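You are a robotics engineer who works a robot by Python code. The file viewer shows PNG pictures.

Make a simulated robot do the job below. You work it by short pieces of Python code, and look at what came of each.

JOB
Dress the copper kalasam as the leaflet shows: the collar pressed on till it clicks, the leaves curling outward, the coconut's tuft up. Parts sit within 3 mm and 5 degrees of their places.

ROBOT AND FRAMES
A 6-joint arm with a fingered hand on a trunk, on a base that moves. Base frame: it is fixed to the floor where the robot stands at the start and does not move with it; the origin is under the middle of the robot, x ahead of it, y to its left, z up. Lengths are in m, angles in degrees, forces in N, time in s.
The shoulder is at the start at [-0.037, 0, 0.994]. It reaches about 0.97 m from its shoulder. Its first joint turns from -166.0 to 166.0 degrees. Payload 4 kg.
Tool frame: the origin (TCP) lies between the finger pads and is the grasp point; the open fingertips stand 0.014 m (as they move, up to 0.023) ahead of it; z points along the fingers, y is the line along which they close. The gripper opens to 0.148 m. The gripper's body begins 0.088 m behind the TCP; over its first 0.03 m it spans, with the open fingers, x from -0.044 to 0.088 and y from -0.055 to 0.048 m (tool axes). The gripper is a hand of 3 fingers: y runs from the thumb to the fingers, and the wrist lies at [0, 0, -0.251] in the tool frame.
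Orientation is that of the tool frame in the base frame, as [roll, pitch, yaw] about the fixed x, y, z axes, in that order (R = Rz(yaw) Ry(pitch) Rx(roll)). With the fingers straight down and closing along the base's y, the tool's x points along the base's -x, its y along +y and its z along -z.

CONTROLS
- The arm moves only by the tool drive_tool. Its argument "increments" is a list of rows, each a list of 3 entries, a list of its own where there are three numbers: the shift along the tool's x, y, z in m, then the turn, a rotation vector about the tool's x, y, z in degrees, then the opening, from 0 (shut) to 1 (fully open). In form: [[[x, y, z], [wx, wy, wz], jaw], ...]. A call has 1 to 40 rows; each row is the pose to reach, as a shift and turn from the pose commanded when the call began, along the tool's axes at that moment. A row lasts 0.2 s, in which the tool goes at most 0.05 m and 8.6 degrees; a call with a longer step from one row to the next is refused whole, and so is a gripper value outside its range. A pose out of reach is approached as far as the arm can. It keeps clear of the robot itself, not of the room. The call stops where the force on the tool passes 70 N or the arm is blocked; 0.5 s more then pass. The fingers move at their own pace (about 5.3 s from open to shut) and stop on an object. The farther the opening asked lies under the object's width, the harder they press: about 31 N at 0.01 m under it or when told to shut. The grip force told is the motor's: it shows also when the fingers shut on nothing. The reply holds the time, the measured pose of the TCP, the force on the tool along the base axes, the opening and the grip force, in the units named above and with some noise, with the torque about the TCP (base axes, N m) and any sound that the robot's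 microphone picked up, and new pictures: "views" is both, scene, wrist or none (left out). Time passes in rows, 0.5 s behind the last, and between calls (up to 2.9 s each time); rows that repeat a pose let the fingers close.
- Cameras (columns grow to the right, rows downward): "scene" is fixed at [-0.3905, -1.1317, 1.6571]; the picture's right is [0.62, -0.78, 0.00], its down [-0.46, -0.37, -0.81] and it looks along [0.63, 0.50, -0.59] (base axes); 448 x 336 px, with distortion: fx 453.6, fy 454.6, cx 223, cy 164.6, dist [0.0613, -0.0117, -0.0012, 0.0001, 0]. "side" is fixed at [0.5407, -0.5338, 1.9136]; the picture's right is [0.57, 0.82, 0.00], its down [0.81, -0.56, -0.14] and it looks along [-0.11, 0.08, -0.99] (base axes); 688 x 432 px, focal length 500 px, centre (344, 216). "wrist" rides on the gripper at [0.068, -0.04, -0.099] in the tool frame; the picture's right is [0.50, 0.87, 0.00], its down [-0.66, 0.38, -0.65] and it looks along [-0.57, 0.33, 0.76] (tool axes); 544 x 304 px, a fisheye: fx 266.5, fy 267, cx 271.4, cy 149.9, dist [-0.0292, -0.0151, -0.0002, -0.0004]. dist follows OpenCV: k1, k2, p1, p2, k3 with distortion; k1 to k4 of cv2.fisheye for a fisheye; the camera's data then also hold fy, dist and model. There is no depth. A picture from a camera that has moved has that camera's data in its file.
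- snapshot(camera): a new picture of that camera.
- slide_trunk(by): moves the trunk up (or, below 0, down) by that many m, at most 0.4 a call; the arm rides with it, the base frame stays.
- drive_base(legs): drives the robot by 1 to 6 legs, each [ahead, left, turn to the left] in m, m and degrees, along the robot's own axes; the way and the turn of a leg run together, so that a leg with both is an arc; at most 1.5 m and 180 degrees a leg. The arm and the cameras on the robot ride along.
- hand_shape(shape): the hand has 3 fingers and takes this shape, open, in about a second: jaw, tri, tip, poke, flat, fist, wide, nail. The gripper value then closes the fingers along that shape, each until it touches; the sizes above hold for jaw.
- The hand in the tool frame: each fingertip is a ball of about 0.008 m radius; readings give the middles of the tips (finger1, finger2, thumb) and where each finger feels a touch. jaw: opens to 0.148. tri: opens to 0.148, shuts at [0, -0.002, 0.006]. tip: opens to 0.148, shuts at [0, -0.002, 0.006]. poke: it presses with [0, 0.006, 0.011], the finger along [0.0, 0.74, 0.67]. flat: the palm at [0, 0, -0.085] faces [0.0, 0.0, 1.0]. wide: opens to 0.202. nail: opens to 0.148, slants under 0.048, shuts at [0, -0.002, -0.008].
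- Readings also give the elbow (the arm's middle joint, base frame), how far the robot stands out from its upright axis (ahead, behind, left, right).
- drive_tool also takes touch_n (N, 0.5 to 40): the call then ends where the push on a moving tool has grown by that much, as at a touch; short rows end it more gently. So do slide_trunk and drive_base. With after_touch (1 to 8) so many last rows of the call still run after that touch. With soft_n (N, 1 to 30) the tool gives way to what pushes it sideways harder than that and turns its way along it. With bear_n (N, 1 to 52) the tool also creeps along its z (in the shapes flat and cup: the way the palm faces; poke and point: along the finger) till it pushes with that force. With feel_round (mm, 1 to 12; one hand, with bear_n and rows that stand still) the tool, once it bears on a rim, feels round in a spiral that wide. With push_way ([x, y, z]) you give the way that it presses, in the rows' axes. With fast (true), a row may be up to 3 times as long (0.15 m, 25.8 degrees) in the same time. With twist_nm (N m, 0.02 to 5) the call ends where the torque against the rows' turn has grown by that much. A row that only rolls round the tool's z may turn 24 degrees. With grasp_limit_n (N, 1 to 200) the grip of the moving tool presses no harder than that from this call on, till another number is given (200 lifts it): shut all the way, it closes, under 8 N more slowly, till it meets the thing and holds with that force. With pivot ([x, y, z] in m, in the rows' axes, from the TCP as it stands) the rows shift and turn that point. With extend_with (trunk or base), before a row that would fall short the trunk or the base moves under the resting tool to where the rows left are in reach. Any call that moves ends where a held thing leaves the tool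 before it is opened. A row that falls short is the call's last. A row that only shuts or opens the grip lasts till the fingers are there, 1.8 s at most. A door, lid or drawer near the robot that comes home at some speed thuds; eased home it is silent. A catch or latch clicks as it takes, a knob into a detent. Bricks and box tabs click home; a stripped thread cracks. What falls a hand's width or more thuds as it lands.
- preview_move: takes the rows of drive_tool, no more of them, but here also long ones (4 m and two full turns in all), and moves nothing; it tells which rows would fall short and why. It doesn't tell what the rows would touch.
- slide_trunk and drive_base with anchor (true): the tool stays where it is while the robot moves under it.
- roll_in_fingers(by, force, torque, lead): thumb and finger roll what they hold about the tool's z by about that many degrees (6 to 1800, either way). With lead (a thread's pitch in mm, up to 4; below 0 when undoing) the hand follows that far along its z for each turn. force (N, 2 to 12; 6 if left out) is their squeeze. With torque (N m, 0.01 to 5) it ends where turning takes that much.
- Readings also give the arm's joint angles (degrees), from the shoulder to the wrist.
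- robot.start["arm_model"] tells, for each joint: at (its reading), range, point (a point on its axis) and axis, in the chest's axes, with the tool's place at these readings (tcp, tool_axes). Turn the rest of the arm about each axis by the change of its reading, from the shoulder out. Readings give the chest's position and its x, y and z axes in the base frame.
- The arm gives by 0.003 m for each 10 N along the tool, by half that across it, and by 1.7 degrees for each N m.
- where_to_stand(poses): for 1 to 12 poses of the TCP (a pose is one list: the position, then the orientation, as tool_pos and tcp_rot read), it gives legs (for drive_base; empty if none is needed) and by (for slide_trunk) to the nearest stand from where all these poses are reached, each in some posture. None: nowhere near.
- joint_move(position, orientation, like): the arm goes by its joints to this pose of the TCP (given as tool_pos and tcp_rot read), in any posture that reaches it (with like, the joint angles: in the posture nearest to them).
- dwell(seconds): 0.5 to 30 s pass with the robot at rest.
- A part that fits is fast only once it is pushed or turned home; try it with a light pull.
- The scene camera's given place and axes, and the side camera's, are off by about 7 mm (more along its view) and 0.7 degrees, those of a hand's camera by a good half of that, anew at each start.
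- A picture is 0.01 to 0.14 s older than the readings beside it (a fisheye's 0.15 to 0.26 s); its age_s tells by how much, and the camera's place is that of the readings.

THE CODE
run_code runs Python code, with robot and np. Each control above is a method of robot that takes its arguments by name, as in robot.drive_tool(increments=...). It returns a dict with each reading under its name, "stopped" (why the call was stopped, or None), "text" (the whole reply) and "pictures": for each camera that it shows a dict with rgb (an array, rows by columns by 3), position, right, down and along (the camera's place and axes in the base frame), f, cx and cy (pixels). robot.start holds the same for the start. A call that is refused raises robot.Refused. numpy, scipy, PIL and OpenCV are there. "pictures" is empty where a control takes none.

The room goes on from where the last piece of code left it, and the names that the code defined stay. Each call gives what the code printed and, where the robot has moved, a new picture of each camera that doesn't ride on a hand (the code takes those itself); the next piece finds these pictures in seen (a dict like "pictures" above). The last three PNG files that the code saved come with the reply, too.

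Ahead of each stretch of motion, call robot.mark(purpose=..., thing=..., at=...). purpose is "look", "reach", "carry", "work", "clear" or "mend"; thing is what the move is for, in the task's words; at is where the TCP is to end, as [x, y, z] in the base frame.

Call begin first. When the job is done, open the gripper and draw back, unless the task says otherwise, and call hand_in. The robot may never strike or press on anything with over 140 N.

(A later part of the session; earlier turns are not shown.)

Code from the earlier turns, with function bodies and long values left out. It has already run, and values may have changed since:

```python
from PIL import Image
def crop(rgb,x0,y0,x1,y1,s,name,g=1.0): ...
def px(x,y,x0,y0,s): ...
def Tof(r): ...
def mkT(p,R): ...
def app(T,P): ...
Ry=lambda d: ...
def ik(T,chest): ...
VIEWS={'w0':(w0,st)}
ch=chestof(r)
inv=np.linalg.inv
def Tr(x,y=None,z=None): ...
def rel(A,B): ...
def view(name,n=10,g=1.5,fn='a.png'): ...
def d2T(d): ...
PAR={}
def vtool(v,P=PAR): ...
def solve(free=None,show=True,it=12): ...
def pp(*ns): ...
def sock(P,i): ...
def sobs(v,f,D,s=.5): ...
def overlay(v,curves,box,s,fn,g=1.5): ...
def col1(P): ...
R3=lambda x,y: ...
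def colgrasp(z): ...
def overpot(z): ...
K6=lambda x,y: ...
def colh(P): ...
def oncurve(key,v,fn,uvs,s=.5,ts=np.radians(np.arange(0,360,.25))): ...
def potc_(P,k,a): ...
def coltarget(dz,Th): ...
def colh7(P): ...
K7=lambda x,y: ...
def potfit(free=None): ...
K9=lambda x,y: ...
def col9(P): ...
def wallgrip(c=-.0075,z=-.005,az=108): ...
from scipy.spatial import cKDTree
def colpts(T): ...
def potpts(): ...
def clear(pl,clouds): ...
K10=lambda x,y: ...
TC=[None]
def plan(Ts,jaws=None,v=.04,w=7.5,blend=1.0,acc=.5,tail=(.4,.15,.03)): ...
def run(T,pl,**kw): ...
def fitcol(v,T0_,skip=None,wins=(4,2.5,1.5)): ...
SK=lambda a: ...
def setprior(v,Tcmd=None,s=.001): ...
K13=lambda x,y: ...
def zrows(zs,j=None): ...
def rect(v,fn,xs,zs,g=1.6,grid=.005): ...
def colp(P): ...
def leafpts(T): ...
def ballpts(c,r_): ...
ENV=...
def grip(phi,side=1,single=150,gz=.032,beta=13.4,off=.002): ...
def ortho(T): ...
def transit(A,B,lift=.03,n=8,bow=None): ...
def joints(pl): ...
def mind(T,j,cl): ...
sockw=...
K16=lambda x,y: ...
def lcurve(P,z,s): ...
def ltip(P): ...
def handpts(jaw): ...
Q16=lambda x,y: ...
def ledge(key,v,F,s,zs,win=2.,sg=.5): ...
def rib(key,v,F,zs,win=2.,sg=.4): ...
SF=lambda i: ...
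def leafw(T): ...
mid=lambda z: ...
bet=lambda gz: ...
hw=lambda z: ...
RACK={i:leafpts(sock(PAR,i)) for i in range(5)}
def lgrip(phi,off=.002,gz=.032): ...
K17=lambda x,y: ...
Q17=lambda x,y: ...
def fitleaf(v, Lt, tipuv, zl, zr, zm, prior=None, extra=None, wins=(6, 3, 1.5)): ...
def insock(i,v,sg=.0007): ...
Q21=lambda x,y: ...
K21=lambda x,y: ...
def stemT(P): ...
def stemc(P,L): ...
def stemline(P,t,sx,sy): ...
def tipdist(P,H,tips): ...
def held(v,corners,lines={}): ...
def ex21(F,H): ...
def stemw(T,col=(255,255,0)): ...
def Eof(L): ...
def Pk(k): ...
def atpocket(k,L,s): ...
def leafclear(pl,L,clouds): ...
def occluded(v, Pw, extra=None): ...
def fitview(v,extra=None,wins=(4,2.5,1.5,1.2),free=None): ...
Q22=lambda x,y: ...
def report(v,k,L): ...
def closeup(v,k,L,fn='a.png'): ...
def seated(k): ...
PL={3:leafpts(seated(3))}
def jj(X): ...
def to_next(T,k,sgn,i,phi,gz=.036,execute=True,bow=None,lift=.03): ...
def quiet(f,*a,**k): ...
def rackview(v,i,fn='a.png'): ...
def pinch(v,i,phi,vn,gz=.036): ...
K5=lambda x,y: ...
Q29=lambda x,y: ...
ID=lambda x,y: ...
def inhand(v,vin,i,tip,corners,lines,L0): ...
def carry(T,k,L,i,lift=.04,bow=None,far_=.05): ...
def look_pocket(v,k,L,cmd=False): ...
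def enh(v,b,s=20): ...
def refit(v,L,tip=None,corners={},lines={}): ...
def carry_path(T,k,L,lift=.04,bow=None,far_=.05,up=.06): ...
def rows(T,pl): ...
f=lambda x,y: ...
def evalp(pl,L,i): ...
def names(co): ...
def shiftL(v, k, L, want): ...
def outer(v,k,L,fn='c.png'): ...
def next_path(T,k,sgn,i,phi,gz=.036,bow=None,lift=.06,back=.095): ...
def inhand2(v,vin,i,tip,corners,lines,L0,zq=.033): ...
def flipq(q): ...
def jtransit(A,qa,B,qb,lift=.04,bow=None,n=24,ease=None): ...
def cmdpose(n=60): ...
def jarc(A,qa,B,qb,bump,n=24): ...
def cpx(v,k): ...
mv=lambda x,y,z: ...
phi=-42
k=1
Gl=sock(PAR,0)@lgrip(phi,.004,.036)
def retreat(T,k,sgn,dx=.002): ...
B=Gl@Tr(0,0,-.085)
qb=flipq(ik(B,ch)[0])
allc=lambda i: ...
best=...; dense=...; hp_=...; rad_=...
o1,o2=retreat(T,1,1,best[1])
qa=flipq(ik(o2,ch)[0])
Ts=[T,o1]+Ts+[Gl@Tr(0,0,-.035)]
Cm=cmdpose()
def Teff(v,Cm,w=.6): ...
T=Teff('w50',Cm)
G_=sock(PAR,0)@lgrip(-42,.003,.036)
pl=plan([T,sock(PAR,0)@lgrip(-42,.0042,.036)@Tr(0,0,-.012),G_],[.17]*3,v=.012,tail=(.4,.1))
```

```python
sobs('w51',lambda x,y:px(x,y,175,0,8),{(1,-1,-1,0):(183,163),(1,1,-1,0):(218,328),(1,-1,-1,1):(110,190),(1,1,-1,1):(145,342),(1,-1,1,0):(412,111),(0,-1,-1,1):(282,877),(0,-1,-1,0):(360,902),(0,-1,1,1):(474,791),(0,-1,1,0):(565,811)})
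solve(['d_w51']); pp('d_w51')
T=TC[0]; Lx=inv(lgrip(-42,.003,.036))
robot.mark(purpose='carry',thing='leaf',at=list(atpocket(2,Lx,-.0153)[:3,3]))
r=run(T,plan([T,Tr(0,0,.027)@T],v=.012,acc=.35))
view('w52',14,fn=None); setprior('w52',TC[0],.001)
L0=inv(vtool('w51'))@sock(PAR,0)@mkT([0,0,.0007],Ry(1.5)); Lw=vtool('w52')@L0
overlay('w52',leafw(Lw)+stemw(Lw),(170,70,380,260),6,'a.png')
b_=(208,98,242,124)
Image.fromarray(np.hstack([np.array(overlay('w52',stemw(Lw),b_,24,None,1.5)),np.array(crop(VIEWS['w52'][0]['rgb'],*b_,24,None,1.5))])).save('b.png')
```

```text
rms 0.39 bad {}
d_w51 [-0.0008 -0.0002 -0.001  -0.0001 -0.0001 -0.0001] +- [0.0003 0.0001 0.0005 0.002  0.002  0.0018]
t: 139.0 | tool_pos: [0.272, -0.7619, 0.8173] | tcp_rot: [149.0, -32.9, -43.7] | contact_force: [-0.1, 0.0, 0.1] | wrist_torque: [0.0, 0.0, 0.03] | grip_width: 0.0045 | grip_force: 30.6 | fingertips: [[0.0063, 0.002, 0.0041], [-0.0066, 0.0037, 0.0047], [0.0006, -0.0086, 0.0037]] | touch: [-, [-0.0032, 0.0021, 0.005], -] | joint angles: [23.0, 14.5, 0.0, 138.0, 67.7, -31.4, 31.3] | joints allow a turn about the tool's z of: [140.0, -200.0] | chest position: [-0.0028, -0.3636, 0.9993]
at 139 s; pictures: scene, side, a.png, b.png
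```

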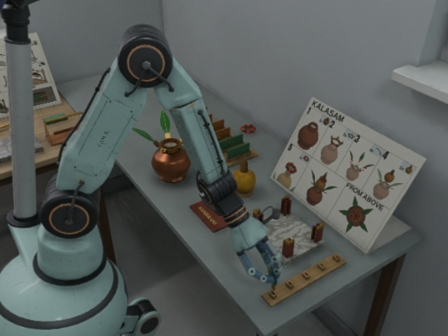

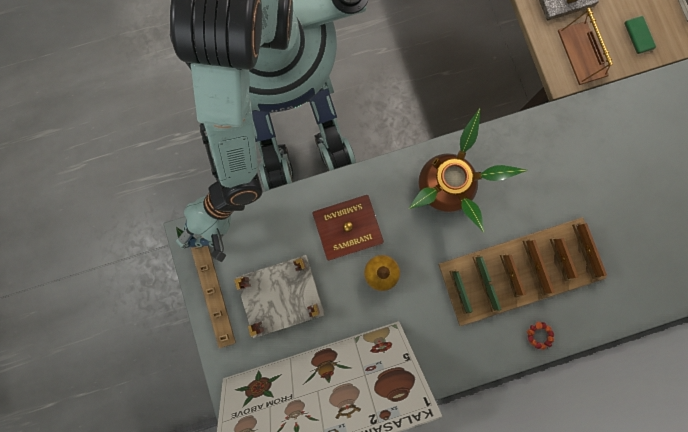

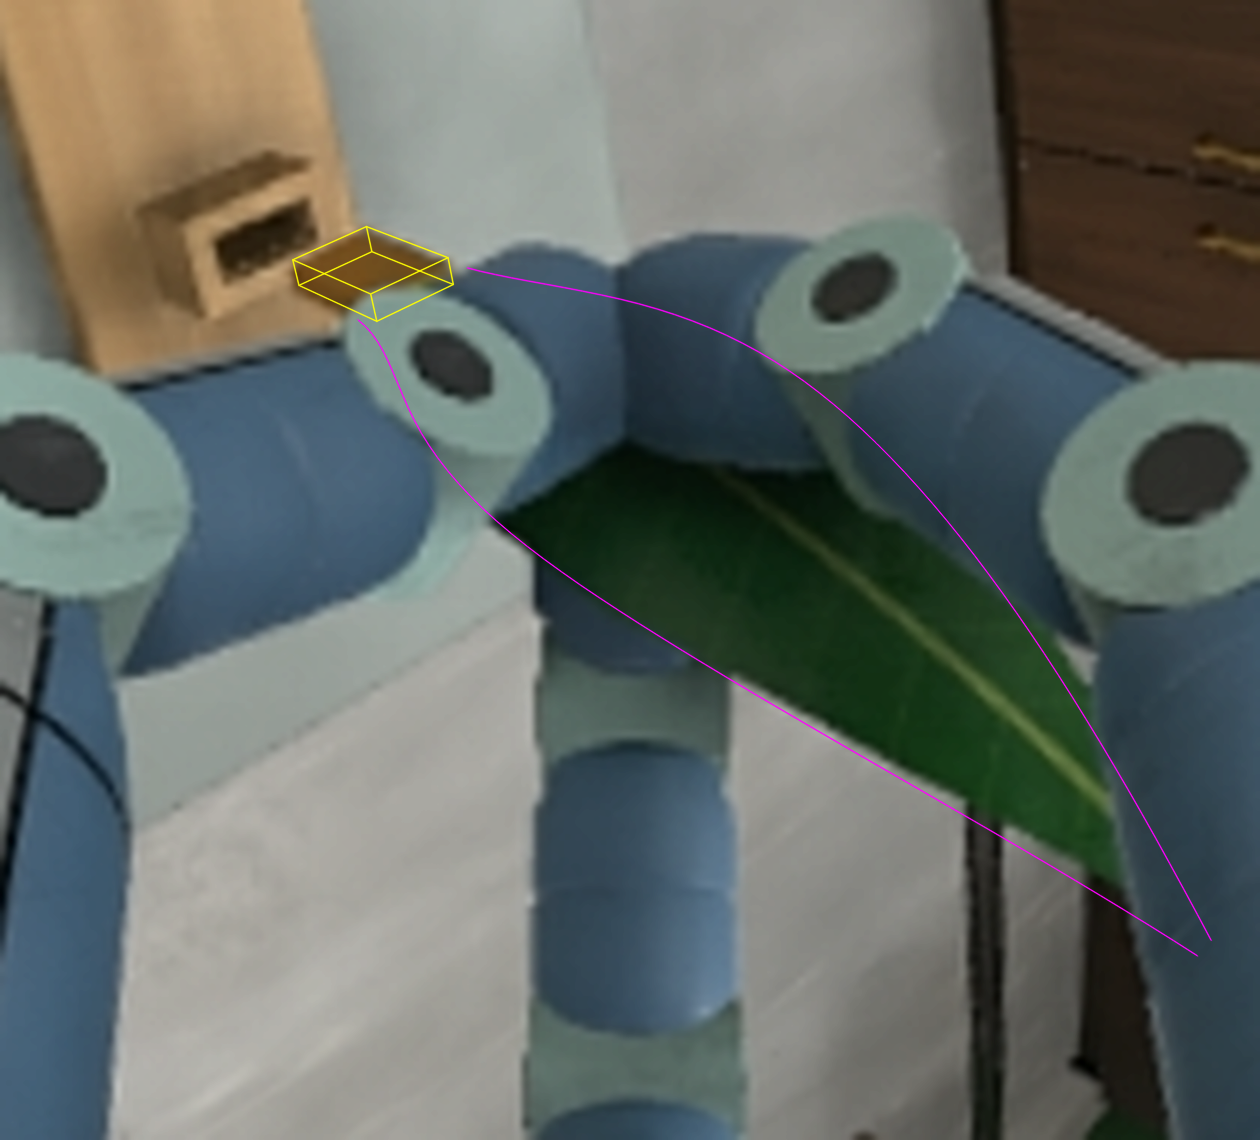

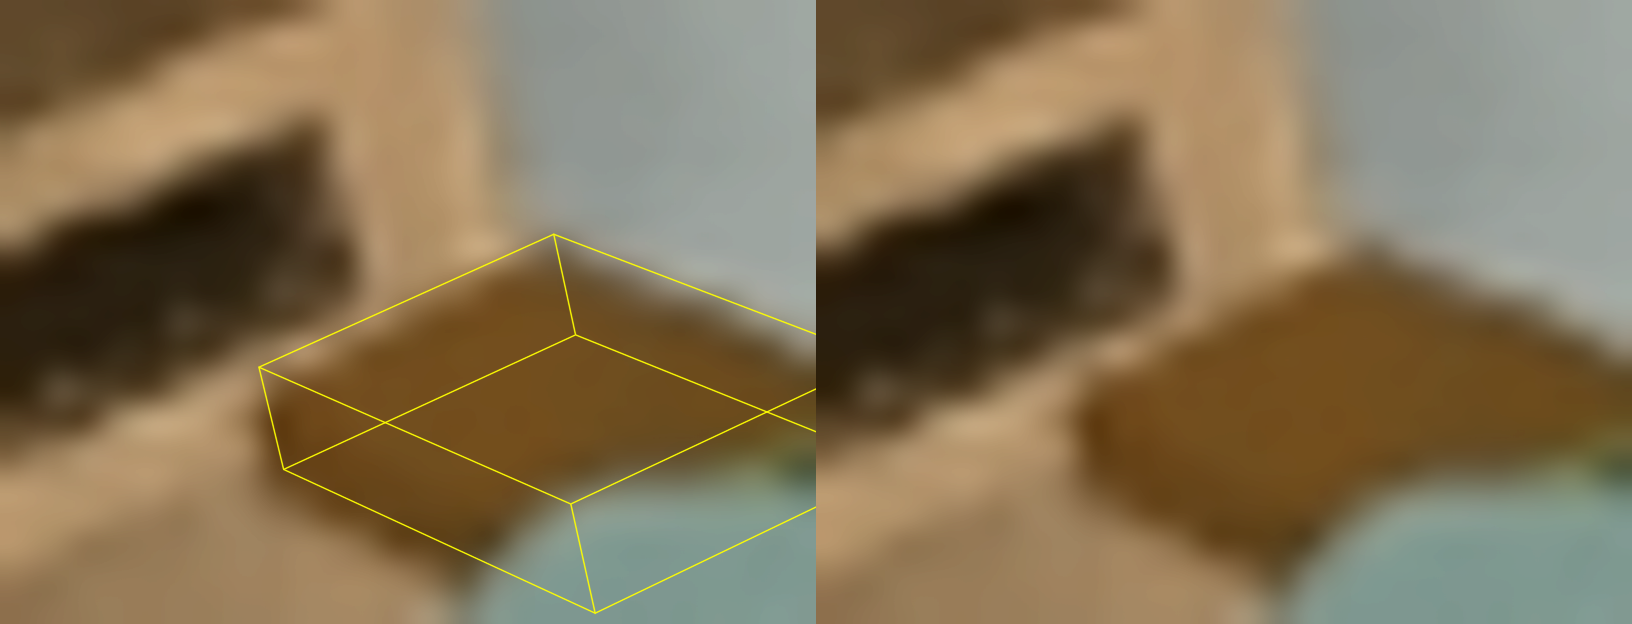

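```python
g=lambda x,y:px(x,y,208,98,24)
L52=inhand2('w52','w51',0,None,{(-1,1):g(550,238),(-1,-1):g(246,384),(1,-1):g(268,490)},{(-1,1):[g(700,292),g(780,328)],(1,-1):[g(400,555)]},L0)
T=cmdpose(); L=L52
A=Tr(0,0,.05)@T; B=atpocket(2,L,.04); qa=flipq(ik(A,ch)[0]); qb=flipq(ik(B,ch)[0]); print(qa.round(0),qb.round(0))
for bump in ((0,-6,0,0),(0,-12,0,2),(0,-16,0,3)):
    Ts,Q=jarc(A,qa,B,qb,bump)
    pl=plan([T]+Ts+[atpocket(2,L,.008)],v=.036,w=8.,tail=(.45,.18,.05,.01)); print(bump,[x[:3,3].round(2).tolist() for x in Ts[::4]],Q[:,3].max()); evalp(pl,L,0)
    print(robot.preview_move(increments=rows(T,pl[:40]+[(atpocket(2,L,-.018),0)]))['text'].split('\n')[0])
clear([(atpocket(2,L,-.0153),j) for j in (0,.17)],allc(-1))
```

```text
rms 1.11 bad {(('lh', 1), 'w52'): 2.1}
(np.int64(16), np.int64(5), np.int64(8)) [-0.0015 -0.0011  0.0005] [ 0.9647 -1.9777  3.0666] +- [0.0004 0.0003 0.0003] [0.4346 0.5384 0.4943]
(array([-0.0006, -0.0011,  0.0011]), array([ 1.0047, -0.4781,  3.0536])) [-0.0061  0.0057 -0.0071]
n 47 rms 0.28 cmd-reading (tool axes) [-0.43  0.33 -0.95] [-0.34 -0.14 -0.11] tips [[6.0, 1.1, 4.0], [-7.0, 4.0, 5.0], [0.0, -7.0, 4.0]]
[ 23.   6.   0. 137.  84. -29.  13.] [-75.   8.   0. 143.  97. -72.  65.]
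(0, -6, 0, 0) [[0.27, -0.76, 0.87], [0.35, -0.69, 0.88], [0.4, -0.6, 0.9], [0.43, -0.51, 0.91], [0.44, -0.42, 0.92], [0.42, -0.33, 0.93], [0.39, -0.25, 0.93]] 142.61264023416567
rows 23 J6max 71.0 J4max 142.0 J1 -73.0
placed [277, 282, 268, 244, 221, 200, 182, 169, 146, 124, 103, 76, 50, 39, 42, 46, 55, 74, 63, 51, 46, 45, 44]
leaf-posts [117, 116, 94, 66, 49, 48, 68, 53, 52, 61, 82, 112, 145, 179, 213, 248, 281, 313, 333, 334, 334, 334, 334]
leaf-pot [511, 510, 492, 463, 433, 403, 372, 339, 305, 271, 237, 203, 169, 133, 99, 70, 54, 37, 26, 14, 9, 7, 7]
leaf-placed [468, 460, 437, 405, 372, 338, 304, 269, 234, 199, 164, 130, 98, 70, 53, 39, 33, 47, 60, 58, 55, 54, 54]
every row is in reach
(0, -12, 0, 2) [[0.27, -0.76, 0.87], [0.35, -0.69, 0.9], [0.4, -0.6, 0.93], [0.42, -0.52, 0.94], [0.43, -0.42, 0.94], [0.42, -0.33, 0.94], [0.39, -0.25, 0.93]] 142.70245973993292
rows 23 J6max 71.0 J4max 143.0 J1 -73.0
placed [277, 282, 270, 250, 231, 215, 202, 188, 166, 147, 121, 93, 70, 59, 56, 55, 61, 77, 64, 52, 46, 45, 44]
leaf-posts [117, 116, 96, 71, 59, 63, 82, 80, 83, 91, 107, 130, 158, 188, 220, 252, 284, 314, 334, 334, 334, 334, 334]
leaf-pot [511, 510, 493, 466, 438, 409, 378, 346, 314, 281, 247, 211, 175, 140, 107, 78, 60, 40, 27, 14, 9, 7, 7]
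leaf-placed [468, 460, 437, 406, 373, 340, 307, 273, 238, 204, 169, 135, 102, 70, 47, 36, 34, 48, 60, 58, 55, 54, 54]
every row is in reach
(0, -16, 0, 3) [[0.27, -0.76, 0.87], [0.35, -0.69, 0.91], [0.39, -0.6, 0.95], [0.42, -0.52, 0.96], [0.43, -0.43, 0.96], [0.42, -0.34, 0.95], [0.39, -0.25, 0.93]] 143.3998843901321
rows 23 J6max 71.0 J4max 143.0 J1 -73.0
placed [277, 282, 272, 253, 237, 224, 215, 199, 180, 161, 134, 107, 85, 73, 64, 61, 65, 78, 64, 52, 46, 45, 44]
leaf-posts [117, 116, 96, 74, 66, 74, 94, 99, 103, 112, 125, 145, 170, 197, 226, 256, 286, 315, 334, 334, 334, 334, 334]
leaf-pot [511, 510, 494, 468, 442, 413, 383, 353, 321, 288, 252, 217, 181, 146, 112, 83, 65, 43, 27, 15, 9, 7, 7]
leaf-placed [467, 460, 437, 406, 375, 343, 310, 277, 243, 209, 174, 137, 101, 68, 44, 36, 35, 49, 60, 58, 55, 54, 54]
every row is in reach
placed [24, 20]
posts [333, 328]
coco [234, 230]
pot [21, 17]
at 139 s; pictures: scene, side, a.png
```

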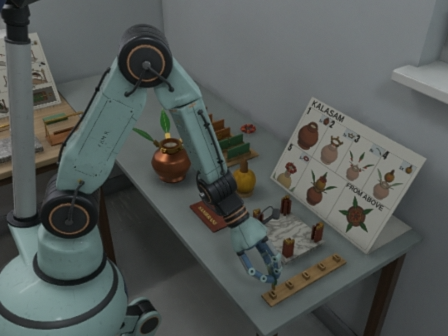

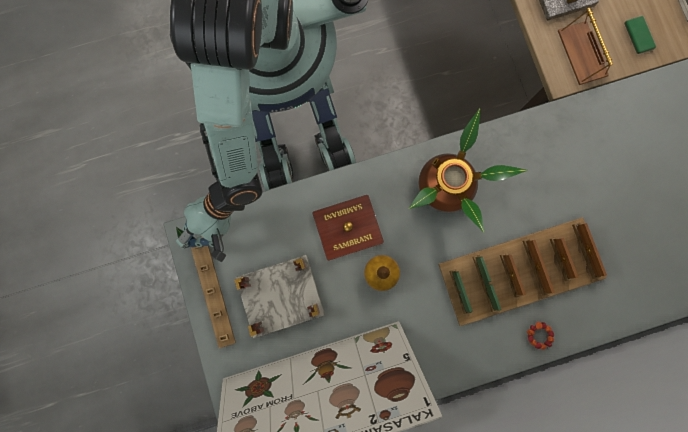

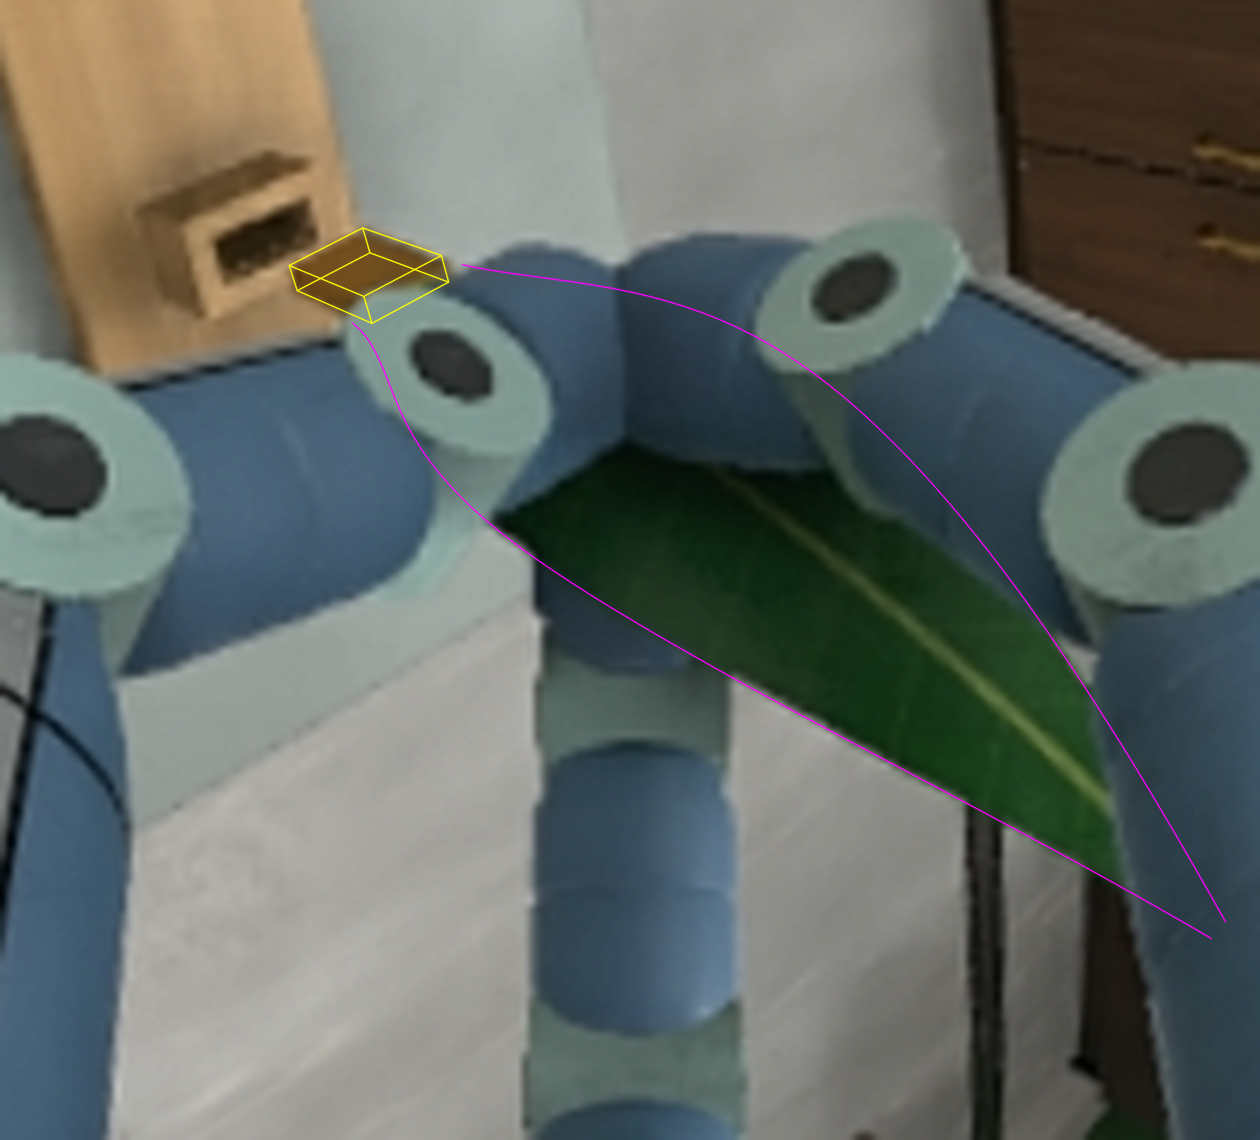

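```python
def fix_edge(v,Lt,s,uvs):
    n='l_'+v; Gp=Tr(mid(.035),0,.035); H=lambda P:Lt@Gp@d2T(P[n])@inv(Gp)
    oncurve(('lh',s),v,(lambda P,t:app(vtool(v,P)@H(P),lcurve(P,t,s))),uvs,.4,np.linspace(.04,.09,200))
    solve([n]); print(PAR[n][:3],np.degrees(PAR[n][3:])); return H(PAR)
L52=fix_edge('w52',L0,1,[px(1062,648,170,70,6),px(1086,682,170,70,6)]); L=L52
print(tipdist(PAR,lambda P:L,np.array([[6.0,1.1,4.0],[-7.0,4.0,5.0],[0.0,-7.0,4.0]])/1e3))
B=atpocket(2,L,.04); qb=flipq(ik(B,ch)[0]); Ts,Q=jarc(A,qa,B,qb,(0,-12,0,2))
pl=plan([T]+Ts+[atpocket(2,L,.008)],v=.036,w=8.,tail=(.45,.18,.05,.01)); evalp(pl,L,0)
print(robot.preview_move(increments=rows(T,pl))['text'].split('\n')[0])
robot.mark(purpose='carry',thing='leaf',at=list(atpocket(2,L,-.0153)[:3,3]))
r=run(T,pl)
if not r['stopped']:
    look_pocket('w53',2,L,cmd=False); outer('w53',2,L); Cm=cmdpose()
```

```text
rms 0.9 bad {}
[-0.0015 -0.0011  0.0007] [ 0.8726 -1.8136  3.2493]
[-0.0063  0.0062 -0.0057]
rows 23 J6max 71.0 J4max 143.0 J1 -73.0
placed [277, 282, 270, 250, 231, 215, 202, 188, 166, 147, 121, 93, 70, 59, 55, 55, 61, 76, 63, 51, 46, 44, 44]
leaf-posts [117, 116, 95, 71, 59, 63, 82, 80, 83, 91, 107, 131, 158, 189, 220, 252, 284, 314, 334, 334, 334, 334, 334]
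leaf-pot [511, 510, 493, 466, 438, 409, 378, 346, 314, 281, 247, 211, 175, 140, 106, 78, 60, 40, 27, 14, 9, 7, 7]
leaf-placed [468, 460, 437, 406, 373, 340, 307, 273, 238, 204, 169, 135, 102, 69, 47, 36, 34, 48, 60, 58, 55, 54, 54]
every row is in reach
t: 143.8 | tool_pos: [0.4058, -0.2397, 0.9097] | tcp_rot: [-173.5, -59.5, -38.5] | contact_force: [0.3, -0.2, -0.6] | wrist_torque: [0.03, -0.03, -0.03] | grip_width: 0.0045 | grip_force: 31.0 | fingertips: [[0.0063, 0.002, 0.0041], [-0.0066, 0.0037, 0.0047], [0.0006, -0.0086, 0.0037]] | touch: [-, [-0.0031, 0.0018, 0.0043], -] | joint angles: [-71.4, 13.1, 0.0, 140.5, 93.0, -70.1, 68.5] | joints allow a turn about the tool's z of: [100.0, -240.0] | chest position: [-0.0028, -0.3637, 0.9993]
rms 0.57 bad {}
d_w53 [-0.0005  0.0007 -0.0011  0.0015 -0.0012 -0.002 ] +- [0.0003 0.0002 0.0003 0.0021 0.0023 0.0019]
stem end in pocket frame (mm) [ 0.8 -0.6  9.8] turn [-0.2  0.  -0.2]
force in pocket frame [ 0.1933  0.2868 -0.6086]
n 40 rms 0.29 cmd-reading (tool axes) [-0.42  1.18 -0.35] [-0.31  0.24 -0.19] tips [[6.1, 1.0, 3.9], [-6.9, 4.1, 5.0], [0.1, -6.9, 4.0]]
at 144 s; pictures: scene, side, a.png, b.png, c.png
```

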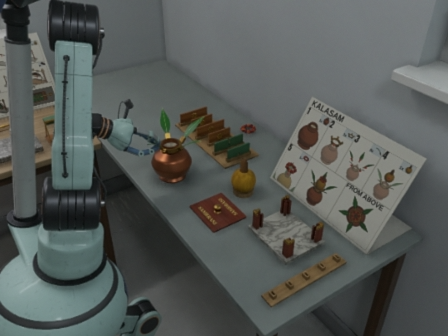

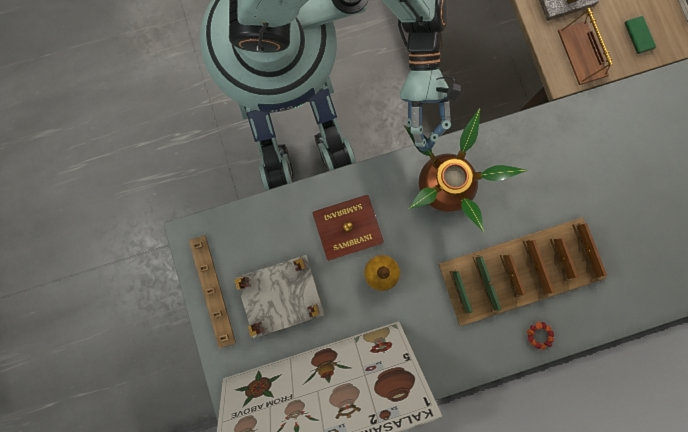

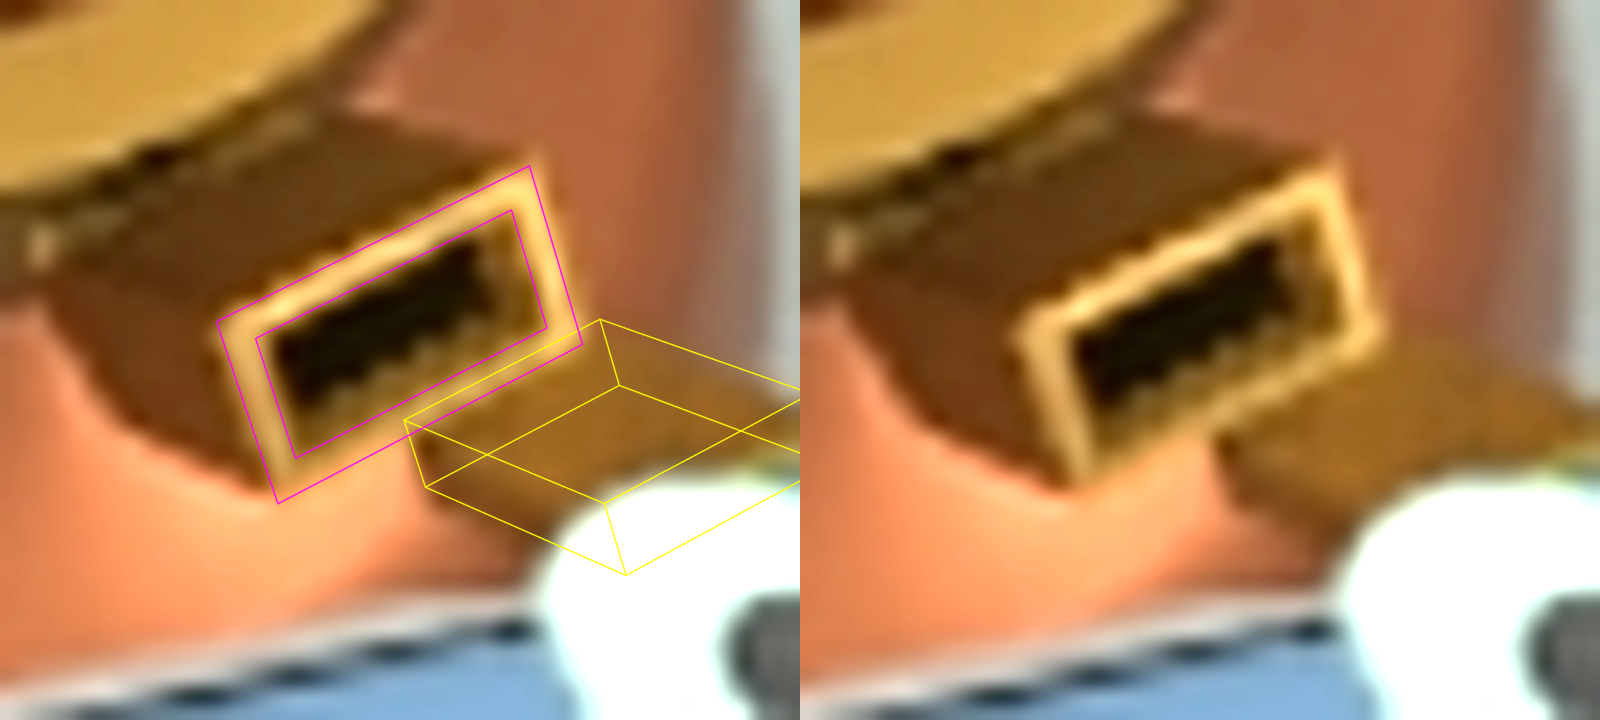

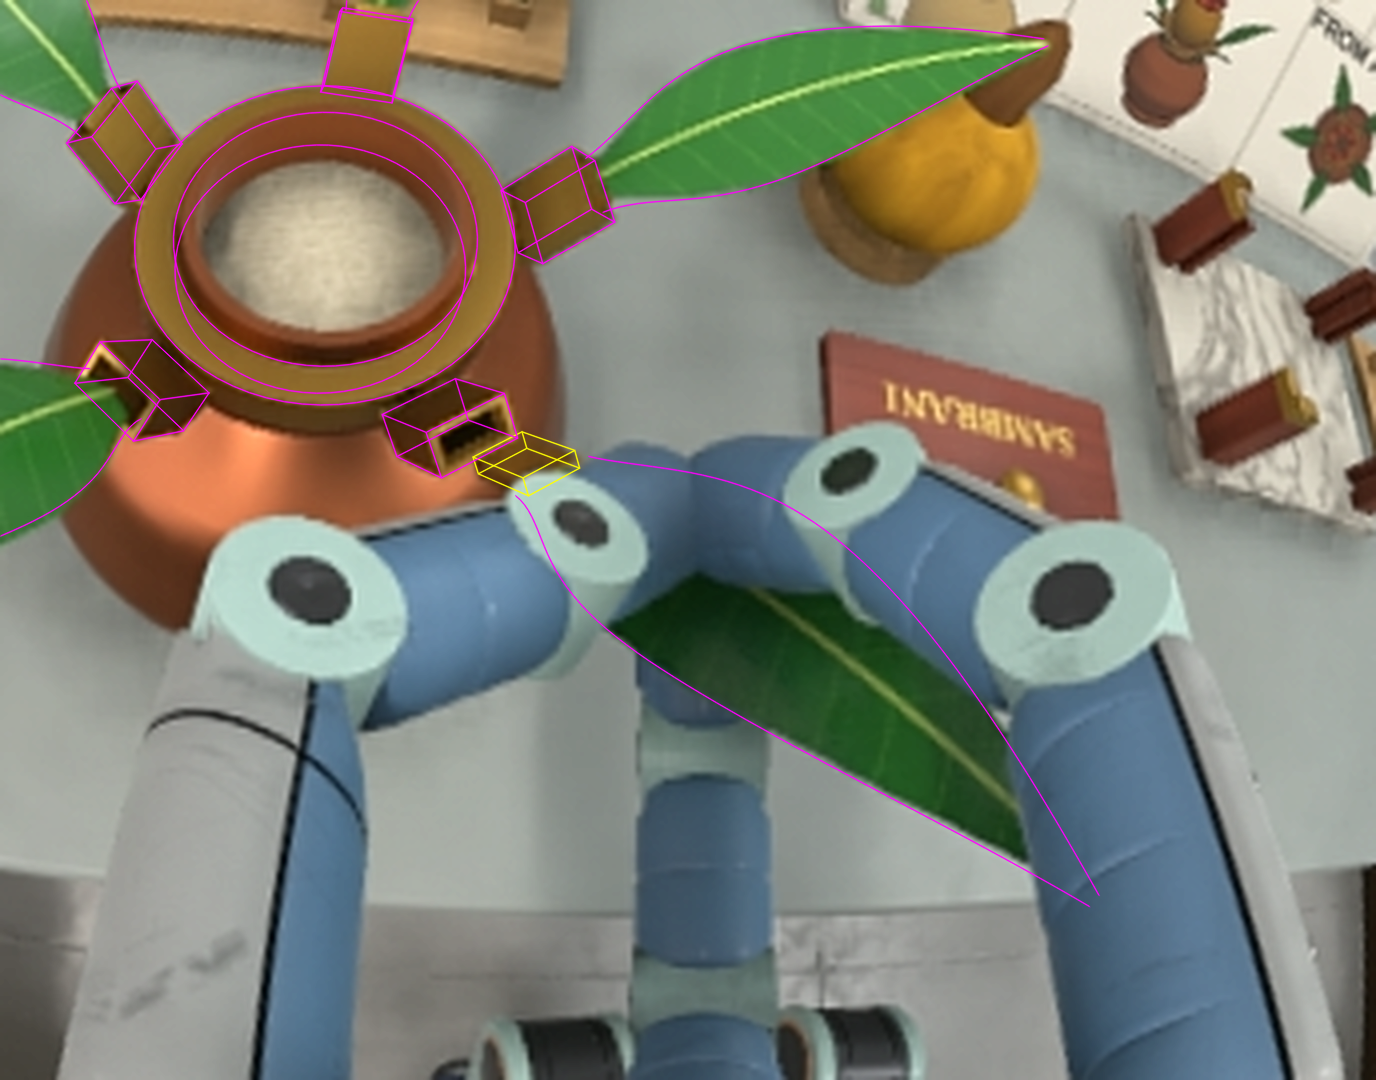

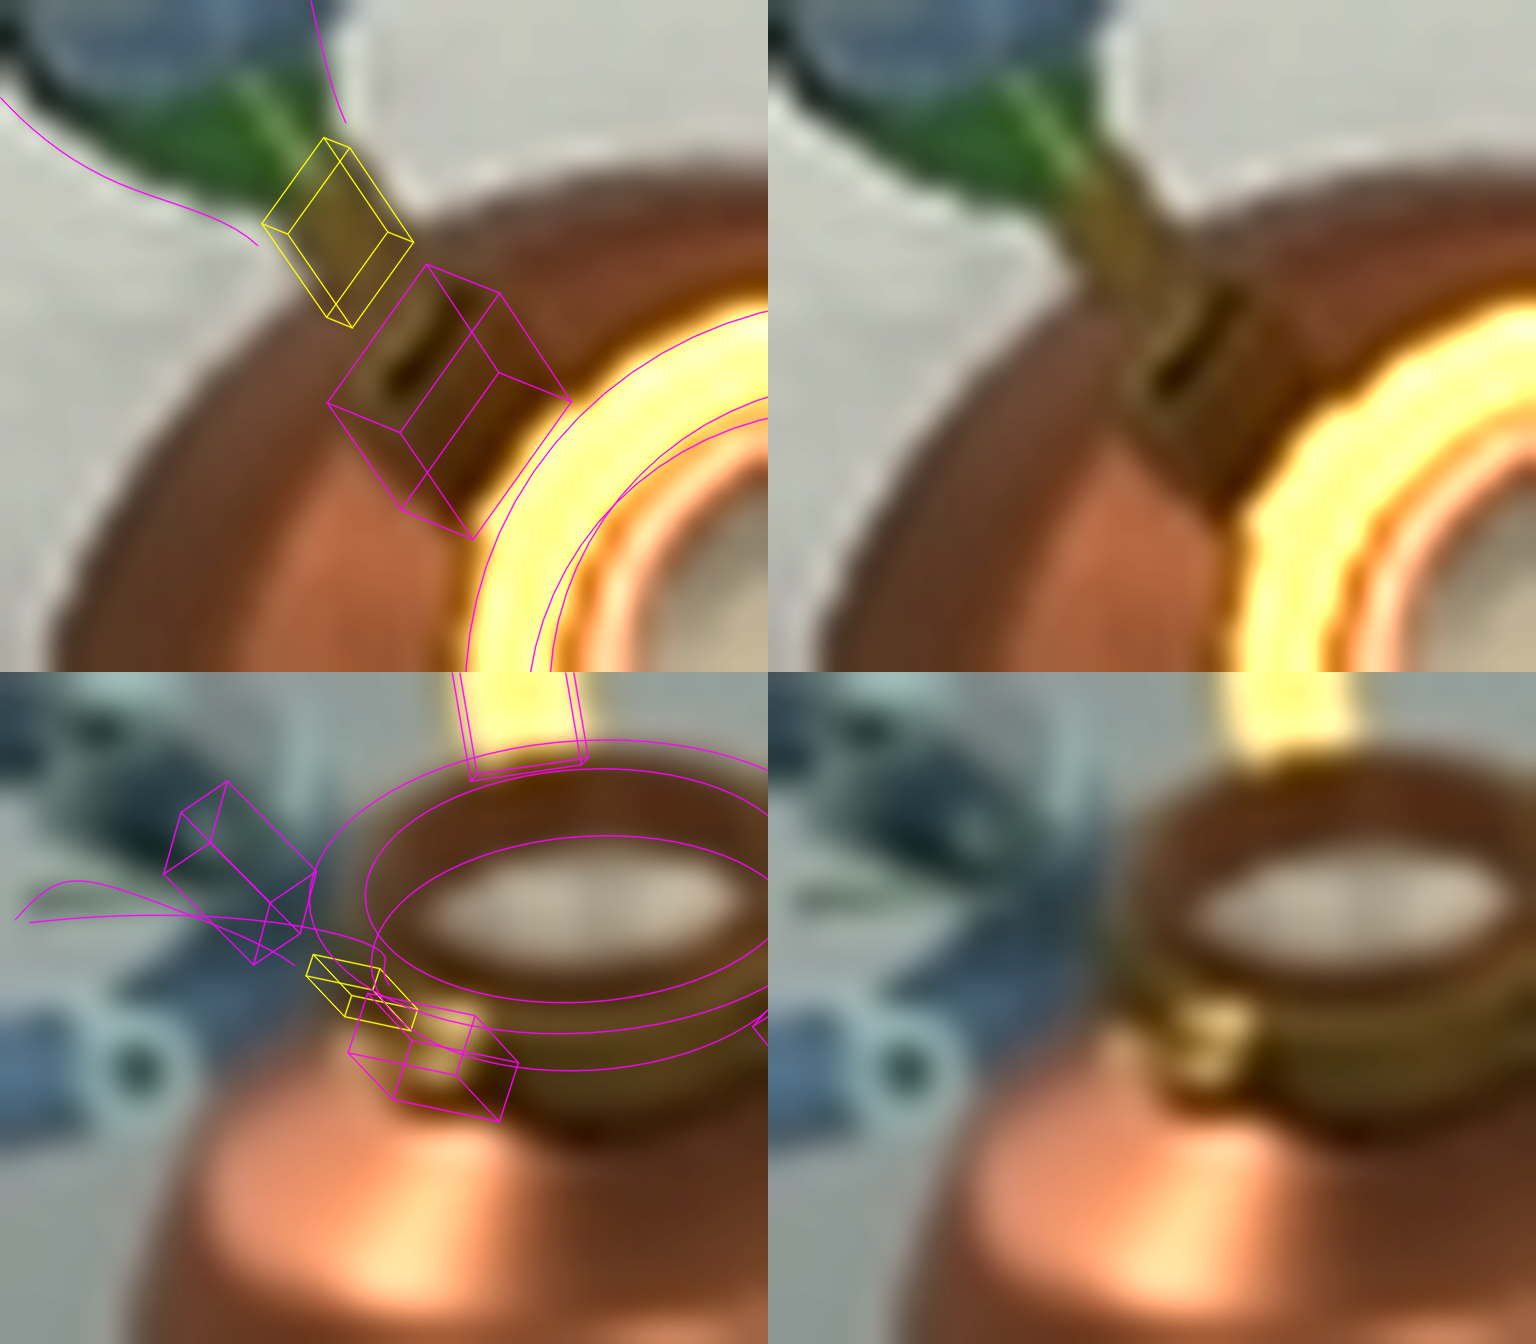

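```python
L=L52@Tr(.0003,0,0)
T=Teff('w53',Cm,.6); print(rel(Pk(2),T@Eof(L)))
r=run(T,plan([T,atpocket(2,L,.005),atpocket(2,L,.002)],v=.005,tail=(.4,.1,.01)),touch_n=3)
look_pocket('w54',2,L,cmd=True); outer('w54',2,L); Cm=cmdpose()
print('with tracking error gone',rel(Pk(2),Teff('w54',Cm,1)@Eof(L)))
```

```text
(array([ 0.0018, -0.0004,  0.0101]), array([-0.2409,  0.0387, -0.2096]))
t: 144.9 | tool_pos: [0.4103, -0.2391, 0.9044] | tcp_rot: [-174.0, -60.0, -38.3] | contact_force: [-0.3, -0.3, -0.1] | wrist_torque: [-0.02, -0.01, -0.04] | grip_width: 0.0045 | grip_force: 31.4 | fingertips: [[0.0063, 0.002, 0.0041], [-0.0066, 0.0037, 0.0047], [0.0006, -0.0086, 0.0037]] | touch: [-, [-0.0038, 0.0015, 0.0053], -] | joint angles: [-70.7, 14.6, 0.0, 139.8, 92.0, -70.2, 69.2] | joints allow a turn about the tool's z of: [100.0, -240.0] | chest position: [-0.0028, -0.3636, 0.9993]
rms 0.63 bad {}
d_w54 [ 0.001   0.0001 -0.0012  0.0006 -0.0006 -0.0005] +- [0.0003 0.0002 0.0003 0.0021 0.0024 0.0019]
stem end in pocket frame (mm) [-1.  -0.   1.7] turn [0.1 0.1 0.1]
force in pocket frame [0.3631 0.186  0.1536]
n 42 rms 0.27 cmd-reading (tool axes) [-0.1  -0.73  0.26] [-0.05 -0.02 -0.2 ] tips [[6.0, 1.0, 4.1], [-7.0, 4.0, 5.1], [-0.0, -7.0, 4.1]]
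with tracking error gone (array([-0.0015, -0.0003,  0.0011]), array([0.0889, 0.1487, 0.13  ]))
at 145 s; pictures: scene, side, a.png, b.png, c.png
```

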